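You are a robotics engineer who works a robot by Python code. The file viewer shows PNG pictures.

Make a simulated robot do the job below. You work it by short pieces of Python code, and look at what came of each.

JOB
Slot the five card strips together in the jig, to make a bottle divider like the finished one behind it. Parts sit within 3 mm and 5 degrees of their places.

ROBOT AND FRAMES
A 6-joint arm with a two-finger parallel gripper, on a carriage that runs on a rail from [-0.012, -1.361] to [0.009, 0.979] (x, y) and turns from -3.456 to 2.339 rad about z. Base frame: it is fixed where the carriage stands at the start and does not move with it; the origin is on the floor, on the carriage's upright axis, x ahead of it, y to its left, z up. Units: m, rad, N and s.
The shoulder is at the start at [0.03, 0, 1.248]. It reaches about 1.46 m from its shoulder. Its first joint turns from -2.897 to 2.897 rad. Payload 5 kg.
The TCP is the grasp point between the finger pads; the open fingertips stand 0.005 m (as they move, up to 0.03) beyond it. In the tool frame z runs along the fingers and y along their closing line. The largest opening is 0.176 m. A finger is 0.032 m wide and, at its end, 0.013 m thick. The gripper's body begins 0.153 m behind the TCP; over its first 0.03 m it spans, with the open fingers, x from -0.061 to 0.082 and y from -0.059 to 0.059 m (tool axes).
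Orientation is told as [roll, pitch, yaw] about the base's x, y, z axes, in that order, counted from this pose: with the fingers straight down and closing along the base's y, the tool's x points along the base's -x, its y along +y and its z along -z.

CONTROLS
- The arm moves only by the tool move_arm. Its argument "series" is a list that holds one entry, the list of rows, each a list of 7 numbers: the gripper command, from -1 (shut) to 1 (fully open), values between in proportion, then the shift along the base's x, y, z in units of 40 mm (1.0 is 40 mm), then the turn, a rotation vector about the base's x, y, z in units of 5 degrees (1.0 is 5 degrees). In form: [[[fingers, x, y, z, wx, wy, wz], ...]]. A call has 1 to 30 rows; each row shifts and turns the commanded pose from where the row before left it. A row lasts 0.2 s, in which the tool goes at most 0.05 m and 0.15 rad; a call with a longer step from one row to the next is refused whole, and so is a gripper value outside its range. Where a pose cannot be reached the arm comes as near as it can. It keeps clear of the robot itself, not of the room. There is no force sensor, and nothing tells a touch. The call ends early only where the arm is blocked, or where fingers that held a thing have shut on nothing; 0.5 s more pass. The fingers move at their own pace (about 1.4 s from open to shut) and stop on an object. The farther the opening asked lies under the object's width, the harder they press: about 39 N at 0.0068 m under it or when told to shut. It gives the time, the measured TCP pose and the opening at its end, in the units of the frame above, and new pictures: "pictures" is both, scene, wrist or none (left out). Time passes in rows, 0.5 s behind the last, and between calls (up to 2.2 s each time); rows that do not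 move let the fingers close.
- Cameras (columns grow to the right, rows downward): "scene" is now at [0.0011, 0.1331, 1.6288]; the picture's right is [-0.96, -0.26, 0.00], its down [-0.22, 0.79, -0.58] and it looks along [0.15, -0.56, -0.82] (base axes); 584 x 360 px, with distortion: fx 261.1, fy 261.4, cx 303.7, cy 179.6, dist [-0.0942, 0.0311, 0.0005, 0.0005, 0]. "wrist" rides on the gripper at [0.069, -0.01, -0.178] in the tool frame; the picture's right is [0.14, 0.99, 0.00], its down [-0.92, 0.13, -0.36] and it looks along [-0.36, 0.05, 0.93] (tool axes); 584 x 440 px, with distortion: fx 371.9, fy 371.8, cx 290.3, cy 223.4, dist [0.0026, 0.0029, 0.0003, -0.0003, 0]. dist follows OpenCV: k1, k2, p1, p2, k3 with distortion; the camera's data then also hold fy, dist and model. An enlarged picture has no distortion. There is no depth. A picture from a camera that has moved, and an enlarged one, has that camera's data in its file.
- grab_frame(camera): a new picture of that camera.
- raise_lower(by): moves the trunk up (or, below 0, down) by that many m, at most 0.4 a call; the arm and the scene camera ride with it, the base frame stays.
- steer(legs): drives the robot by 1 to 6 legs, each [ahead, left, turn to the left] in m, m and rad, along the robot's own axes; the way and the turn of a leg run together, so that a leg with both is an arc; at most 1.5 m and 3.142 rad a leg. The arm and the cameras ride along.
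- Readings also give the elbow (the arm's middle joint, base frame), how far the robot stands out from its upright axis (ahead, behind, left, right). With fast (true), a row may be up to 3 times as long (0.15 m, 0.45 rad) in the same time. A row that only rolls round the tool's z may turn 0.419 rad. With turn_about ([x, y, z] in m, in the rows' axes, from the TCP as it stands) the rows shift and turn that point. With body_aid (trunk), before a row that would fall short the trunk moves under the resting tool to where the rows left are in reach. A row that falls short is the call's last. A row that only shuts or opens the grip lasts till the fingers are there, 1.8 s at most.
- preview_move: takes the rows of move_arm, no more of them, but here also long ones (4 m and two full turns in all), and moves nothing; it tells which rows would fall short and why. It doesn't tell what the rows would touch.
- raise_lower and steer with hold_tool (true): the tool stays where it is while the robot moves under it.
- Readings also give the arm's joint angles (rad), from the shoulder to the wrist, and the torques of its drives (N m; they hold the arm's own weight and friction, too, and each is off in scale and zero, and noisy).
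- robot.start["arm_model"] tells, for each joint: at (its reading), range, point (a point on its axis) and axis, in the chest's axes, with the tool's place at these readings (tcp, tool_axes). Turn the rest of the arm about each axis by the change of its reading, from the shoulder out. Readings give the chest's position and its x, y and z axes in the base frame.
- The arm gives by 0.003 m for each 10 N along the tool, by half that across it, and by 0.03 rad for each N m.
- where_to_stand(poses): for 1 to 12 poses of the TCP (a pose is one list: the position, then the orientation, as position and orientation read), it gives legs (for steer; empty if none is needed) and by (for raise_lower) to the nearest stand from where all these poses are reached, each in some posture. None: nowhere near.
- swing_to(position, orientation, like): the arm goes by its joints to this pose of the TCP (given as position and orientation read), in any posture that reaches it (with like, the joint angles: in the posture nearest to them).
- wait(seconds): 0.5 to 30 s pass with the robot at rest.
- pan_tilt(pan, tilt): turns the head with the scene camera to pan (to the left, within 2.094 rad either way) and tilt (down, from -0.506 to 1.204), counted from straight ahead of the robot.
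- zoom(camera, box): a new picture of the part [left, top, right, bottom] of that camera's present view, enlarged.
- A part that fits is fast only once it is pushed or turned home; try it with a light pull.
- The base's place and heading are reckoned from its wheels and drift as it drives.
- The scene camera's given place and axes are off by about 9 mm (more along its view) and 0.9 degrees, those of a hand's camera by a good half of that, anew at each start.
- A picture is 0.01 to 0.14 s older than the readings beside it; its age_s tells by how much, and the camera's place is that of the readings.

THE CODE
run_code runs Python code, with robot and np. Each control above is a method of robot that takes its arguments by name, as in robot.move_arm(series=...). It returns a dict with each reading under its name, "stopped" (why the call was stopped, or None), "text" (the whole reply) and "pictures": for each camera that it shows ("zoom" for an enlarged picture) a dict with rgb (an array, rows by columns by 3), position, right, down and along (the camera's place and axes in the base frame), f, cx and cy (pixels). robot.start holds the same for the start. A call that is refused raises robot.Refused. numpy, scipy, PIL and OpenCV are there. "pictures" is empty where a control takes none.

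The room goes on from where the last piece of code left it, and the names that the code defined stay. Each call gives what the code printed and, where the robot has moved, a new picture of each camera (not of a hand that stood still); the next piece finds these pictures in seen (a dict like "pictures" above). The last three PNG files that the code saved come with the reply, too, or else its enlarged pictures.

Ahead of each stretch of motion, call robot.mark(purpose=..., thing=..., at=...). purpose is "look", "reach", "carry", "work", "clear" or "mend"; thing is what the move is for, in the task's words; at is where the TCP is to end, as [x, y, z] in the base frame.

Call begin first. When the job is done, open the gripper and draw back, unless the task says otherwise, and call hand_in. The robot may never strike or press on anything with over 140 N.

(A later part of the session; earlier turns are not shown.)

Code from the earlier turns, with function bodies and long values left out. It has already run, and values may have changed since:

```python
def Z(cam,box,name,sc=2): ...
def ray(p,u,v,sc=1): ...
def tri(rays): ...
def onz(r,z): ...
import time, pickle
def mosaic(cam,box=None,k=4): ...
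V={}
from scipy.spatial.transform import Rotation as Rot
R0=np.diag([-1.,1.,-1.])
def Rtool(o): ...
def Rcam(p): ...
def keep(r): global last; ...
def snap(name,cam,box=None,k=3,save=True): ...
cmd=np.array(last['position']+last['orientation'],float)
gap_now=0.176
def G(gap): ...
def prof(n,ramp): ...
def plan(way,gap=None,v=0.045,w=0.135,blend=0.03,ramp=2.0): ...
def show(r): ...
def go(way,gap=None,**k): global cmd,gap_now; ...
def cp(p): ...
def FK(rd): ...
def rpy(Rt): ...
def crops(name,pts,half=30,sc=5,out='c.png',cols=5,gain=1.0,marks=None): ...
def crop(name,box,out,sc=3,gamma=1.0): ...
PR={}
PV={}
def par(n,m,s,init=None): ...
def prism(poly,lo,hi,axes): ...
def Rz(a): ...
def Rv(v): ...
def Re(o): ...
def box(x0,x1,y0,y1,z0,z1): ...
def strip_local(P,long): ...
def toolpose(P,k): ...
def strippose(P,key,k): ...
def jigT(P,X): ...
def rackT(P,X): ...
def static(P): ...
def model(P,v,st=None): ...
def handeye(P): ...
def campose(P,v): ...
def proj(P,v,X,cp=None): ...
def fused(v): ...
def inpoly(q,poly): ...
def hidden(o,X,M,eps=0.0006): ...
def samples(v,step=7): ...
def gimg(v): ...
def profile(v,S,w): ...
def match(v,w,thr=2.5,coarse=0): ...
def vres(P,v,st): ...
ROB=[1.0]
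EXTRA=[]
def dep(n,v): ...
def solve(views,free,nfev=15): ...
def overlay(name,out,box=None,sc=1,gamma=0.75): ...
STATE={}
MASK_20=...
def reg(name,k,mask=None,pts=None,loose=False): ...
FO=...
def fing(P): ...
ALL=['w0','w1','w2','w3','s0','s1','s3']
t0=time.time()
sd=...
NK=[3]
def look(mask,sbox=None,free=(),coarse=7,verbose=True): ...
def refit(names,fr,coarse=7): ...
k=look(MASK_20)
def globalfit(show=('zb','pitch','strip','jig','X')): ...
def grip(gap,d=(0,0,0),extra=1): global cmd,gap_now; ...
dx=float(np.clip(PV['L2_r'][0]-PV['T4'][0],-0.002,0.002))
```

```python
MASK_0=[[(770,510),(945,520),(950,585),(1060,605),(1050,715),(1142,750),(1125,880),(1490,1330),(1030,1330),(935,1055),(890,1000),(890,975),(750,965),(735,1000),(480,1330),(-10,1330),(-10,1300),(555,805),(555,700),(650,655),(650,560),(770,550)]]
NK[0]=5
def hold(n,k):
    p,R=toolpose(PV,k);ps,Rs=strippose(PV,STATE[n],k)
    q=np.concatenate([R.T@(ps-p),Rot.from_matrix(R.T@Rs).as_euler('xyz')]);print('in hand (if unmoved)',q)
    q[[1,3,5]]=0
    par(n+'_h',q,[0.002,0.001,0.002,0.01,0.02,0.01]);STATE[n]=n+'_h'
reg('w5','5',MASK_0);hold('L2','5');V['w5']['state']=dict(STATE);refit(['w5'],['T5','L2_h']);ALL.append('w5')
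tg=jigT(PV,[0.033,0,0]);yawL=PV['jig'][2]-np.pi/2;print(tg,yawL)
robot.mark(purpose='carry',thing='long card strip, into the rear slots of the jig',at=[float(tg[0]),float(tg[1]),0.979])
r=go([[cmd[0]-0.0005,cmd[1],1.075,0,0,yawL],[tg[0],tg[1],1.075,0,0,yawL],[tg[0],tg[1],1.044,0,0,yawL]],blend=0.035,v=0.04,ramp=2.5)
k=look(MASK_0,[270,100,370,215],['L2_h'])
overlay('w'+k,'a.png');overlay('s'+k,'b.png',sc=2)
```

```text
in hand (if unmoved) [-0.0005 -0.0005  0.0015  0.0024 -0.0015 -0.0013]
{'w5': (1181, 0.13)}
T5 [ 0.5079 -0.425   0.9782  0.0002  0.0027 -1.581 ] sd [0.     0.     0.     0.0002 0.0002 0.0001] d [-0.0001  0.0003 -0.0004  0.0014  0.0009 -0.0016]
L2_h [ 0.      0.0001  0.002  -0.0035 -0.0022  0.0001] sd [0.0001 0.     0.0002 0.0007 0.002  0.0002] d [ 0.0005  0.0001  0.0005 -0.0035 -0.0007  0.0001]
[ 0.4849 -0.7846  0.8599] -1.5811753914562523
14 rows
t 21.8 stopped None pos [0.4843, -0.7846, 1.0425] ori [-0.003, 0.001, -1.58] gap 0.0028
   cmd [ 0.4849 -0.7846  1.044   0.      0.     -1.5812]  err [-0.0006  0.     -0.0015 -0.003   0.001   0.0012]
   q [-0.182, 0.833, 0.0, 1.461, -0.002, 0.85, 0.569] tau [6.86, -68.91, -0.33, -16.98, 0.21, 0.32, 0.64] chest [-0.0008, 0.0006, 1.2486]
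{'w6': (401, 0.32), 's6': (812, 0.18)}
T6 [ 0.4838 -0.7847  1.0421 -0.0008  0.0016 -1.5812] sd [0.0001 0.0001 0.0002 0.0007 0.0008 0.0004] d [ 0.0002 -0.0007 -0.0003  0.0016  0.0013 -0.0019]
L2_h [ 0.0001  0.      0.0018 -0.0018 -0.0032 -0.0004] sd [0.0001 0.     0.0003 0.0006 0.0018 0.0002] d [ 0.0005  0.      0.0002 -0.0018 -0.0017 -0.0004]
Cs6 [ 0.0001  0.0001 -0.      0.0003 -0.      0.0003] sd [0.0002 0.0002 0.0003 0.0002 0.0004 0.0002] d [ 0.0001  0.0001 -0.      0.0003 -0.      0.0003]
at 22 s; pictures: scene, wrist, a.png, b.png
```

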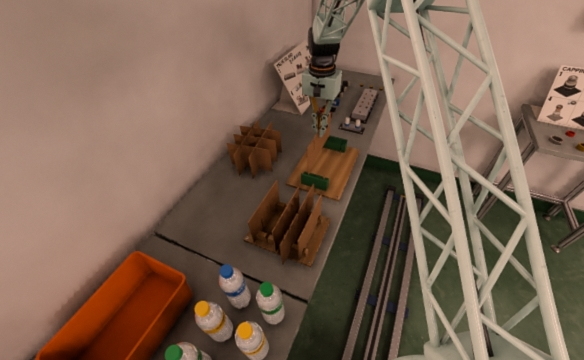

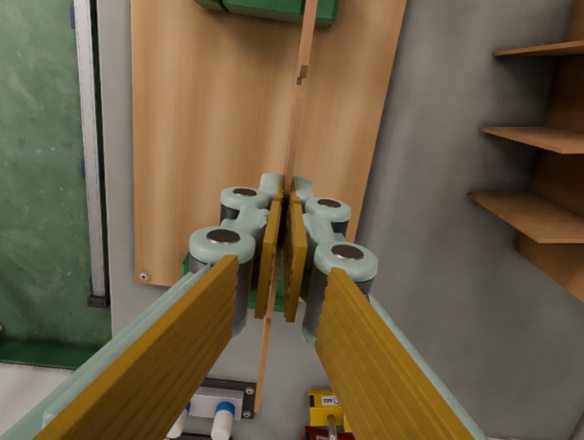

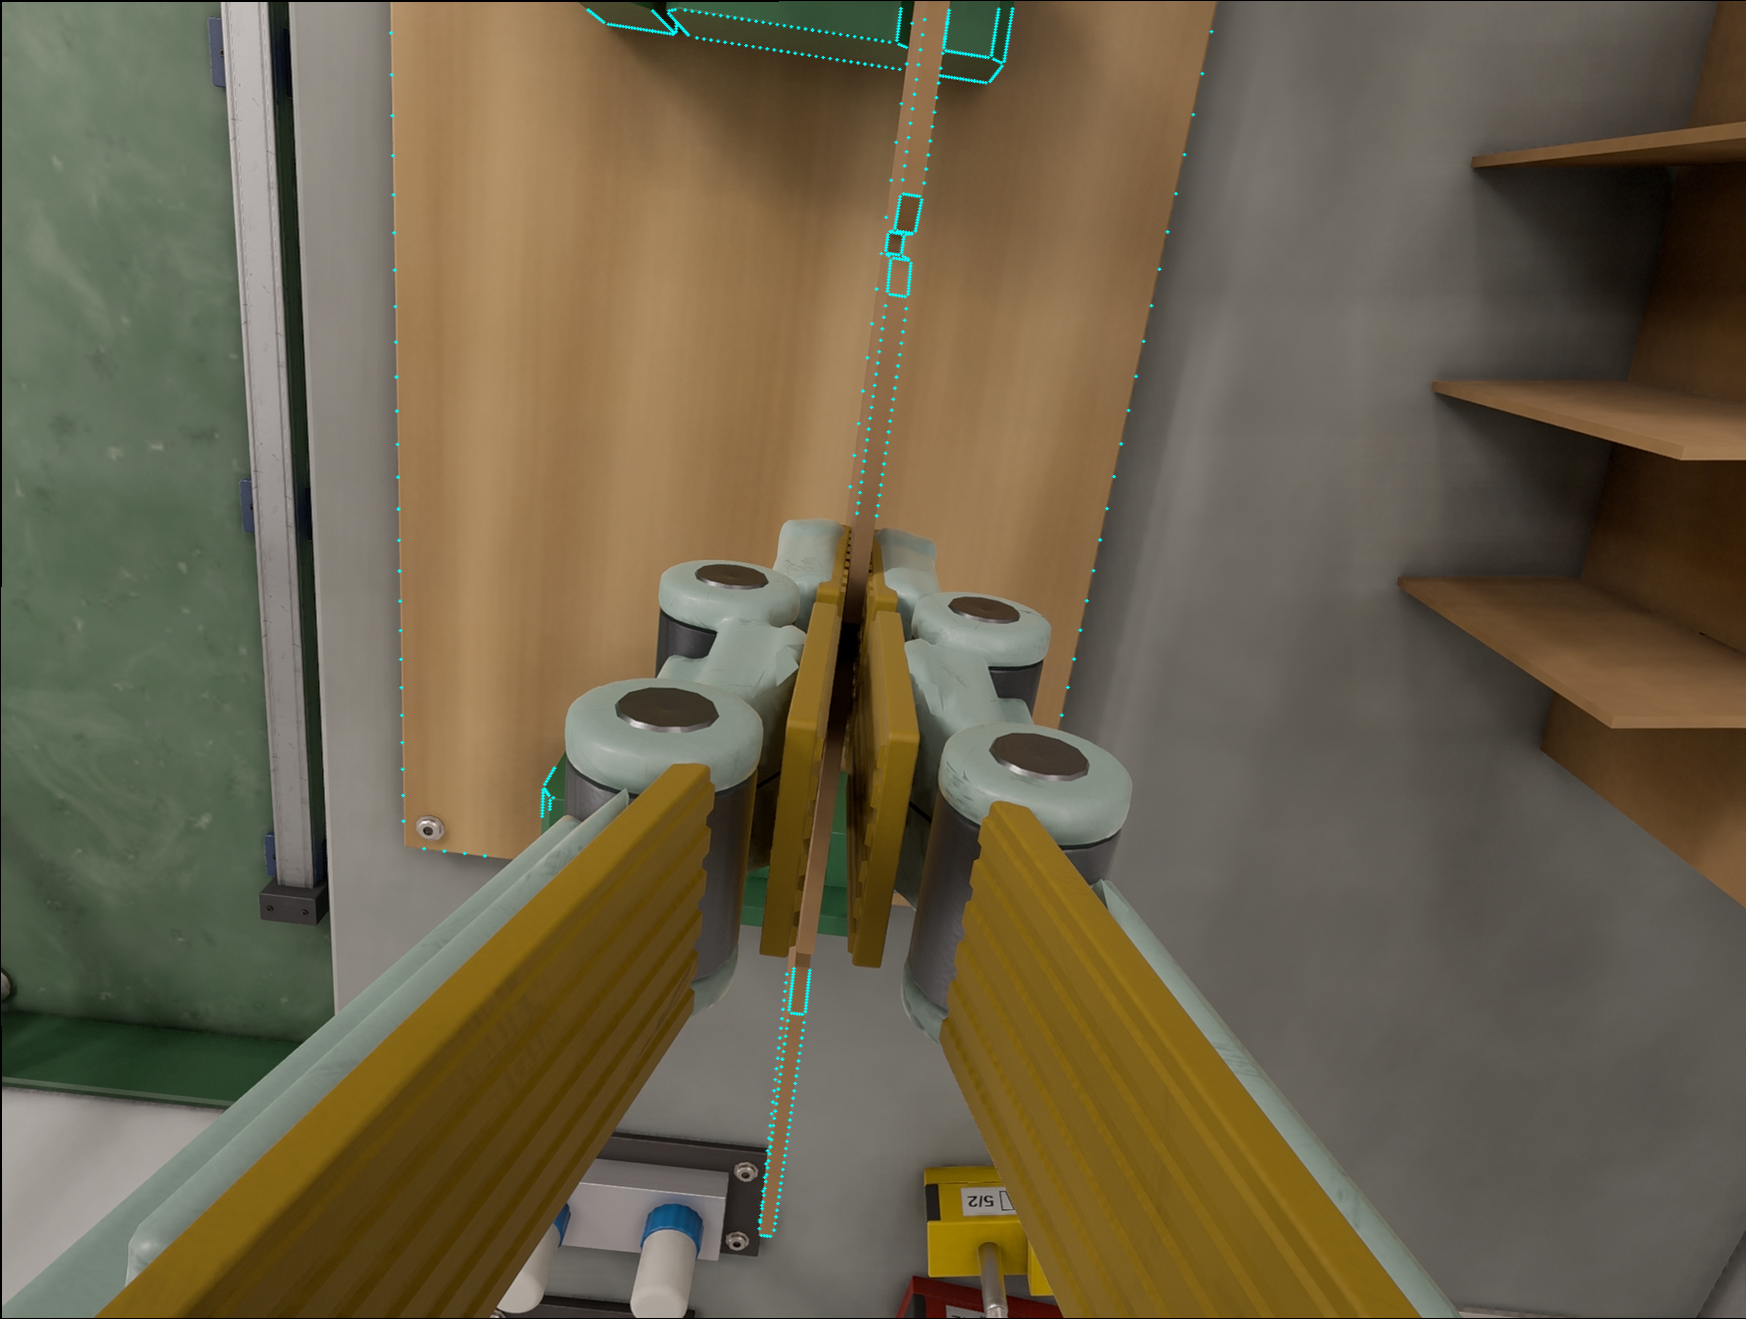

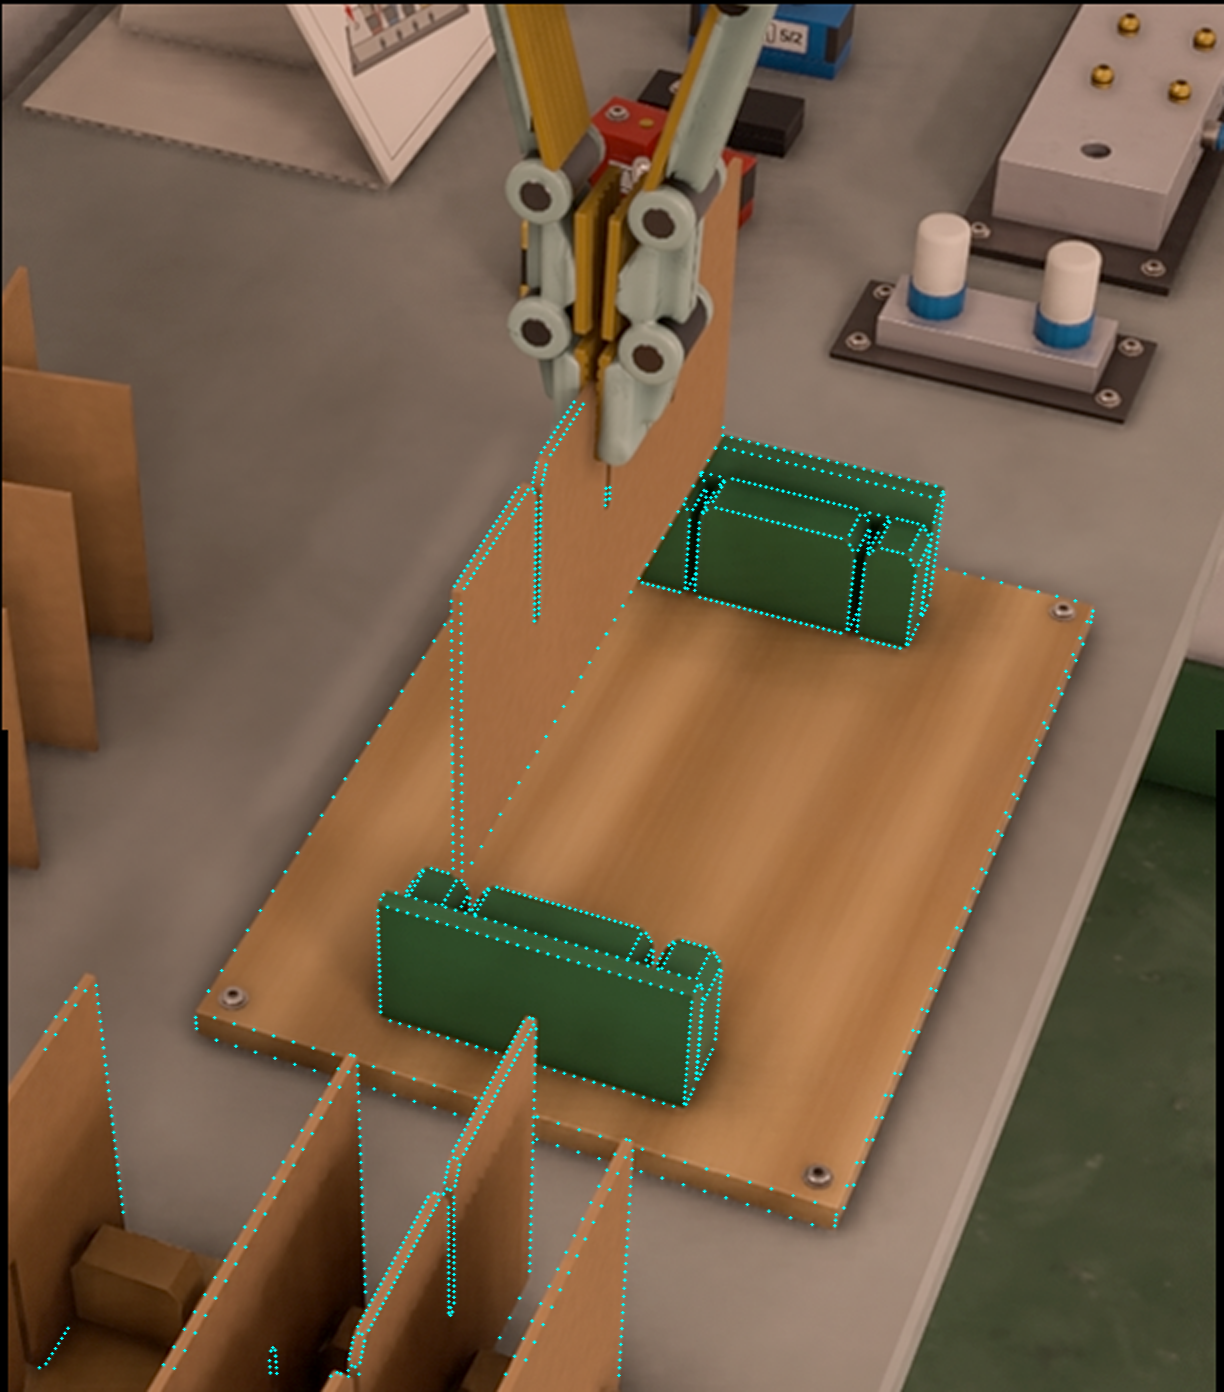

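```python
def injig(n,k,pr=True):
    p,R=strippose(PV,STATE[n],k);H=PV['strip'][0];L=PV['strip'][2]/2 if n[0]=='L' else PV['pitch'][0]/2
    X=np.array([[L,0,-H],[-L,0,-H],[L,0,0],[-L,0,0]])@R.T+p
    J=(X-[PV['jig'][0],PV['jig'][1],PV['zb'][0]])@Rz(PV['jig'][2])
    if pr: print(n,'in jig frame, mm: bottom',np.round(J[:2]*1000,1).tolist(),'top',np.round(J[2:]*1000,1).tolist())
    return J
J=injig('L2',k);e=J[:2].mean(0)[:2]-[0.033,0]
t=cmd.copy();t[:2]-=e*0.8;t[2]=1.008
r=go([t],v=0.009)
k=look(MASK_0,[270,100,370,215],['L2_h']);J=injig('L2',k)
overlay('s'+k,'b.png',sc=2)
```

```text
L2 in jig frame, mm: bottom [[31.6, -130.9, 64.1], [31.7, 130.3, 63.6]] top [[31.9, -130.7, 184.2], [32.0, 130.5, 183.7]]
6 rows
t 23.3 stopped None pos [0.4855, -0.7845, 1.0059] ori [-0.001, -0.001, -1.58] gap 0.0028
   cmd [ 0.486  -0.7844  1.008   0.      0.     -1.5812]  err [-0.0005 -0.0001 -0.0021 -0.001  -0.001   0.0012]
   q [-0.182, 0.866, 0.0, 1.477, 0.0, 0.798, 0.571] tau [5.33, -70.51, -0.83, -15.34, 0.05, 0.39, 0.61] chest [-0.0004, 0.0002, 1.2485]
{'w7': (344, 0.26), 's7': (783, 0.19)}
T7 [ 0.4843 -0.7847  1.0073  0.0003 -0.0011 -1.5816] sd [0.0001 0.0001 0.0001 0.0007 0.0008 0.0004] d [-0.0007 -0.0001  0.001   0.0001  0.0003 -0.0011]
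L2_h [-0.0005 -0.0001  0.0027  0.0022 -0.0122 -0.0003] sd [0.0001 0.     0.0002 0.0006 0.0018 0.0002] d [-0.     -0.0001  0.0011  0.0022 -0.0107 -0.0003]
Cs7 [ 0.      0.0001  0.      0.     -0.      0.0002] sd [0.0002 0.0002 0.0003 0.0002 0.0004 0.0002] d [ 0.      0.0001  0.      0.     -0.      0.0002]
L2 in jig frame, mm: bottom [[32.5, -131.7, 31.7], [32.7, 129.4, 28.2]] top [[32.2, -130.1, 151.8], [32.4, 131.0, 148.3]]
at 23 s; pictures: scene, wrist, b.png
```

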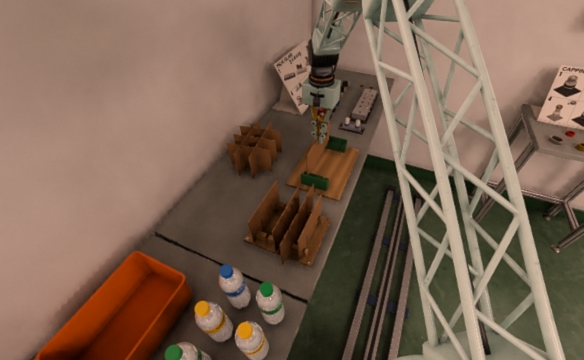

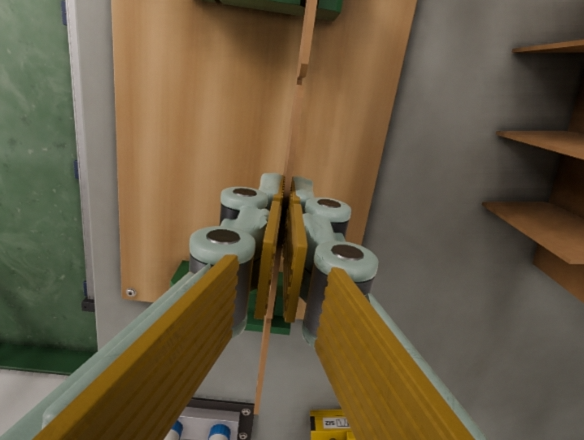

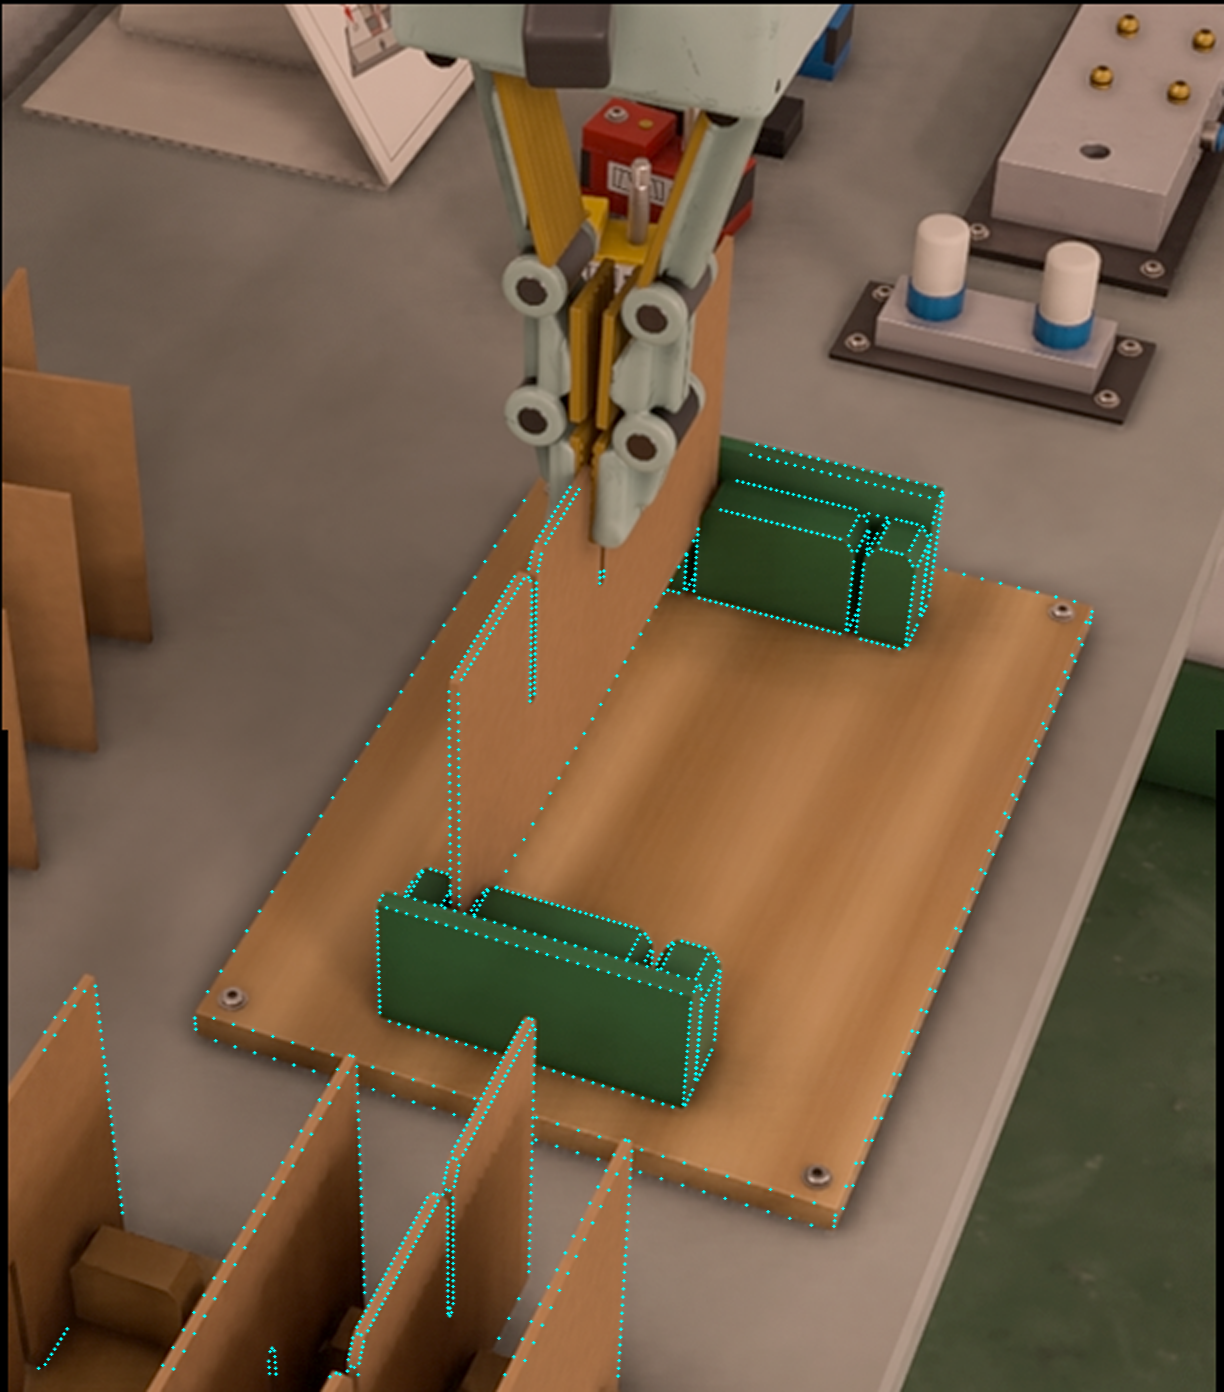

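```python
t=cmd.copy();t[0]+=0.0003;t[1]+=0.0002;t[2]=0.9765
r=go([t],v=0.009)
k=look(MASK_0,[270,100,370,215],['L2_h']);J=injig('L2',k)
overlay('s'+k,'b.png',sc=2)
```

```text
6 rows
t 24.8 stopped None pos [0.4858, -0.7855, 0.9777] ori [0.003, 0.008, -1.582] gap 0.0028
   cmd [ 0.4863 -0.7842  0.9765  0.      0.     -1.5812]  err [-0.0005 -0.0013  0.0012  0.003   0.008  -0.0008]
   q [-0.178, 0.899, 0.0, 1.473, 0.01, 0.775, 0.56] tau [6.25, -67.18, -0.66, -14.2, -0.16, 0.18, 0.59] chest [-0.0007, 0.0004, 1.2486]
{'w8': (376, 0.28), 's8': (750, 0.18)}
T8 [ 0.4845 -0.7854  0.9774  0.0013  0.0094 -1.5824] sd [0.0001 0.0001 0.0001 0.0007 0.0009 0.0004] d [-0.0003  0.0001 -0.0005 -0.0017  0.001  -0.0008]
L2_h [-0.0005 -0.0001  0.0026  0.0027 -0.009  -0.0008] sd [0.0001 0.     0.0002 0.0006 0.0018 0.0002] d [ 0.     -0.0001  0.001   0.0027 -0.0075 -0.0008]
Cs8 [ 0.      0.     -0.      0.0001 -0.     -0.0001] sd [0.0002 0.0002 0.0003 0.0002 0.0004 0.0003] d [ 0.      0.     -0.      0.0001 -0.     -0.0001]
L2 in jig frame, mm: bottom [[32.7, -130.8, -0.1], [33.2, 130.3, 0.0]] top [[32.2, -130.9, 120.0], [32.8, 130.3, 120.1]]
at 25 s; pictures: scene, wrist, b.png
```

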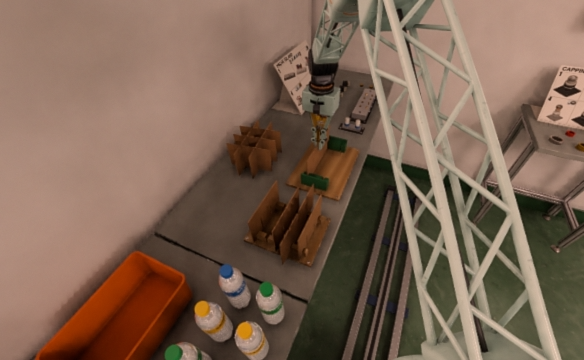

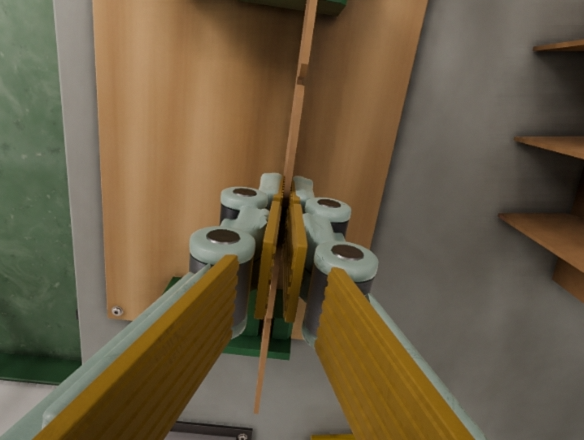

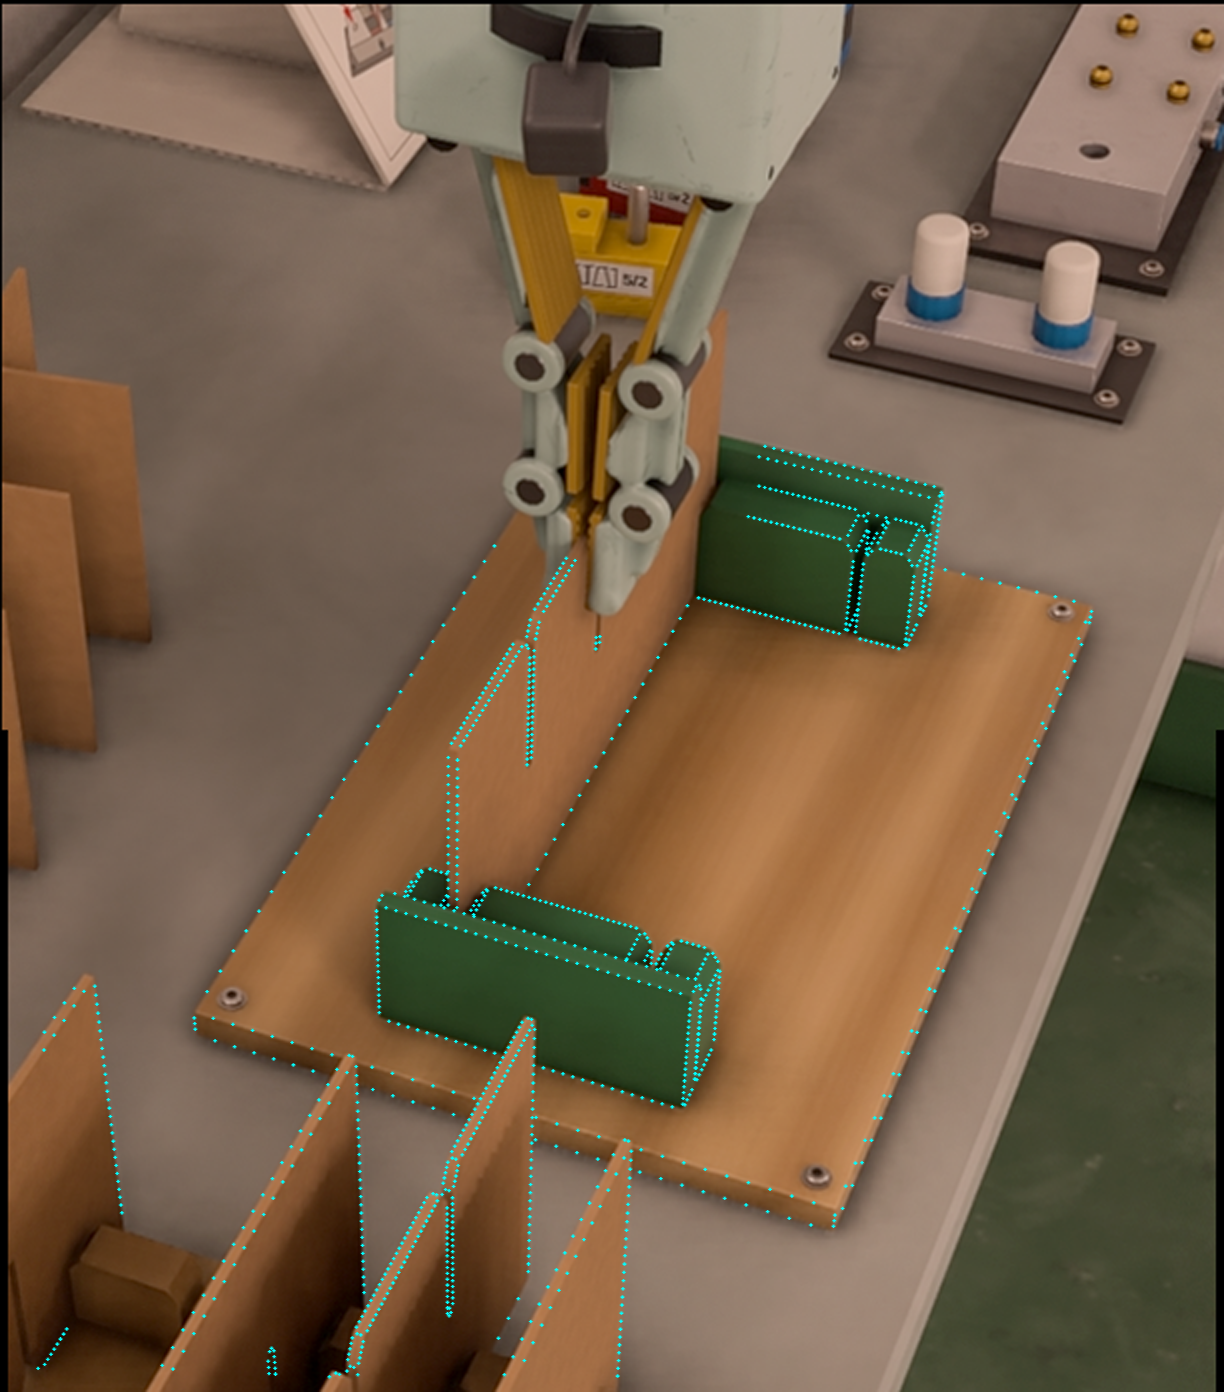

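```python
def placed(n,k):
    p,R=strippose(PV,STATE[n],k);e=Rot.from_matrix(R).as_euler('xyz')
    par(n+'_j',[p[0],p[1],p[2]-PV['zb'][0]-PV['strip'][0],*e],[0.002,0.002,0.001,0.02,0.005,0.01]);STATE[n]=n+'_j'
def release(thing,z=1.032,gap=0.02):
    global cmd,gap_now
    t=cmd.copy();t[2]=z
    robot.mark(purpose='clear',thing=thing,at=t[:3].tolist())
    rows,end,g=plan([t],gap,v=0.025)
    r=robot.move_arm(series=[[[G(gap),0,0,0,0,0,0]]+rows]);cmd=end;gap_now=g;keep(r);last['cmd']=cmd.copy();show(r);return r
OFF=np.array([0.0008,0,0])
def reach(n,thing):
    q=PV[n+'_r'];x,y=q[:2]+OFF[:2]
    robot.mark(purpose='reach',thing=thing,at=[float(q[0]),float(q[1]),0.978])
    return go([[x,y,1.055,0,0,q[5]],[x,y,0.978,0,0,q[5]]],blend=0.03,v=0.045,ramp=3.5)
placed('L2',k)
r=release('long card strip in the jig')
assert r['stopped'] is None and r['finger_gap']>0.015
r=reach('L1','second long card strip')
k=look(MASK_20)
overlay('w'+k,'a.png');print(PV['L1_r'])
```

```text
t 26.6 stopped None pos [0.4862, -0.7851, 1.0322] ori [0.0, -0.003, -1.581] gap 0.0198
   cmd [ 0.4863 -0.7842  1.032   0.      0.     -1.5812]  err [-0.0001 -0.0009  0.0002  0.     -0.003   0.0002]
   q [-0.182, 0.843, 0.0, 1.463, -0.002, 0.836, 0.571] tau [6.13, -69.15, -0.83, -15.69, 0.15, 0.26, 0.55] chest [-0.0005, 0.0003, 1.2486]
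13 rows
t 29.6 stopped None pos [0.4243, -0.4245, 0.9777] ori [-0.001, 0.0, -1.579] gap 0.0198
   cmd [ 0.4242 -0.4241  0.978   0.      0.     -1.5807]  err [ 0.0001 -0.0004 -0.0003 -0.001   0.      0.0017]
   q [-0.428, 0.613, 0.0, 2.272, -0.003, 0.26, 0.819] tau [6.12, -47.43, -0.64, -5.99, 0.05, 0.32, 0.54] chest [-0.0005, 0.0004, 1.2486]
{'w9': (1123, 0.21)}
T9 [ 0.4227 -0.424   0.9772 -0.0026  0.0016 -1.582 ] sd [0.     0.     0.     0.0002 0.0002 0.0001] d [-0.0005 -0.0001 -0.0003 -0.0001  0.0011 -0.0012]
[ 0.4234 -0.4241  0.      0.001   0.0003 -1.5807]
at 30 s; pictures: scene, wrist, a.png
```

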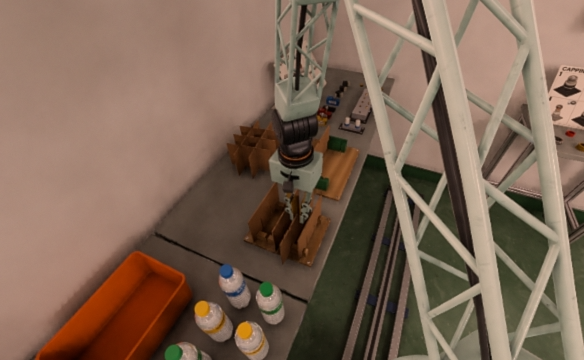

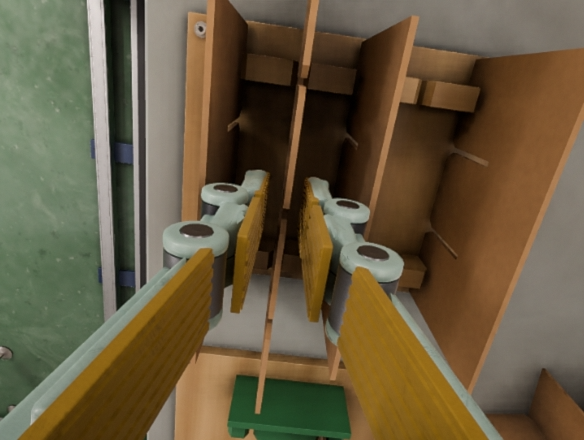

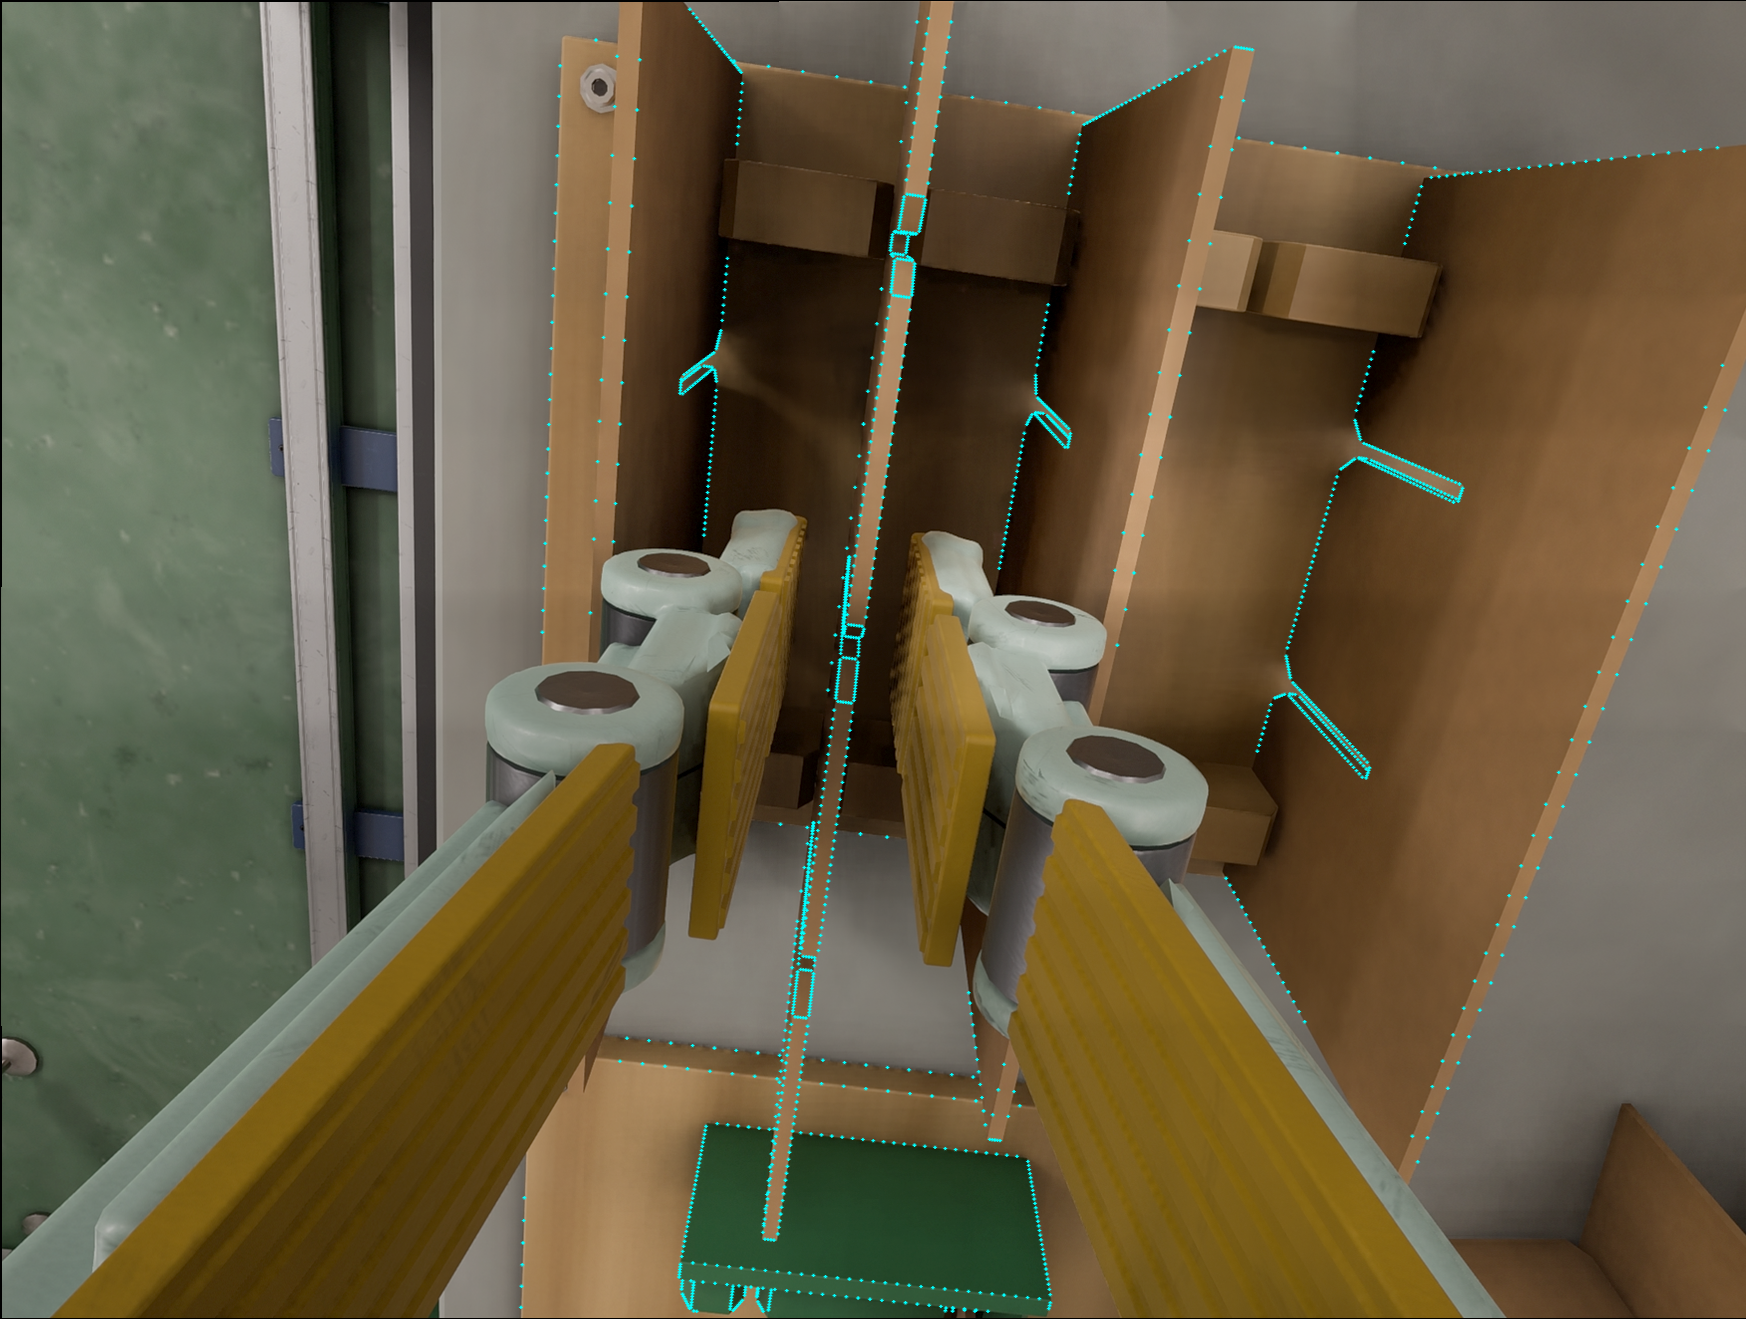

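```python
hold('L1',k)
r=grip(0)
assert 0.0015<r['finger_gap']<0.005
tg=jigT(PV,[-0.033,0,0]);OJ=np.array([0.0015,0.0006,0]);c=tg+OJ
robot.mark(purpose='carry',thing='second long card strip, into the front slots of the jig',at=[float(tg[0]),float(tg[1]),0.977])
r=go([[cmd[0],cmd[1],1.074,0,0,yawL],[c[0],c[1],1.074,0,0,yawL],[c[0],c[1],1.042,0,0,yawL]],blend=0.035,v=0.04,ramp=2.5)
k=look(MASK_0,[270,100,370,215],['L1_h','L2_j']);J=injig('L1',k);injig('L2',k)
overlay('w'+k,'a.png');overlay('s'+k,'b.png',sc=2)
```

```text
in hand (if unmoved) [ 0.      0.0006  0.0028  0.0036 -0.0012  0.0012]
t 30.6 stopped None pos [0.4244, -0.4244, 0.9775] ori [-0.001, -0.001, -1.579] gap 0.0027
   cmd [ 0.4242 -0.4241  0.978   0.      0.     -1.5807]  err [ 0.0002 -0.0003 -0.0005 -0.001  -0.001   0.0017]
   q [-0.428, 0.613, 0.0, 2.272, -0.003, 0.258, 0.82] tau [5.74, -48.86, -0.77, -6.08, 0.11, 0.32, 0.63] chest [-0.0005, 0.0003, 1.2486]
14 rows
t 33.9 stopped None pos [0.4195, -0.783, 1.041] ori [-0.001, -0.001, -1.579] gap 0.0027
   cmd [ 0.4204 -0.7834  1.042   0.      0.     -1.5812]  err [-0.0009  0.0004 -0.001  -0.001  -0.001   0.0022]
   q [-0.119, 0.791, 0.0, 1.562, -0.003, 0.791, 0.508] tau [6.06, -67.3, -0.95, -15.26, 0.01, 0.24, 0.55] chest [-0.0006, 0.0003, 1.2486]
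{'w10': (648, 0.19), 's10': (808, 0.17)}
T10 [ 0.4179 -0.784   1.0406 -0.0011  0.0005 -1.5819] sd [0.0001 0.0001 0.0002 0.0006 0.0008 0.0005] d [-0.0008 -0.0013 -0.0001  0.0012  0.0005 -0.0022]
L1_h [ 0.0002 -0.0002  0.0026  0.0047 -0.0014 -0.0005] sd [0.0001 0.     0.0002 0.0006 0.0016 0.0002] d [ 0.0002 -0.0002 -0.0003  0.0047 -0.0002 -0.0005]
L2_j [ 0.4849 -0.785   0.0001  0.0013  0.001  -1.5814] sd [0.0001 0.0001 0.0003 0.0009 0.0017 0.0007] d [ 0.0005 -0.      0.0002 -0.0028  0.0006  0.0018]
Cs10 [ 0.      0.0001  0.      0.0001 -0.      0.0004] sd [0.0002 0.0002 0.0003 0.0003 0.0004 0.0003] d [ 0.      0.0001  0.      0.0001 -0.      0.0004]
L1 in jig frame, mm: bottom [[-33.9, -130.9, 63.3], [-33.6, 130.2, 63.1]] top [[-34.3, -130.8, 183.4], [-34.0, 130.3, 183.2]]
L2 in jig frame, mm: bottom [[33.1, -130.8, 0.0], [33.2, 130.4, 0.3]] top [[33.0, -130.9, 120.1], [33.0, 130.3, 120.4]]
at 34 s; pictures: scene, wrist, a.png, b.png
```

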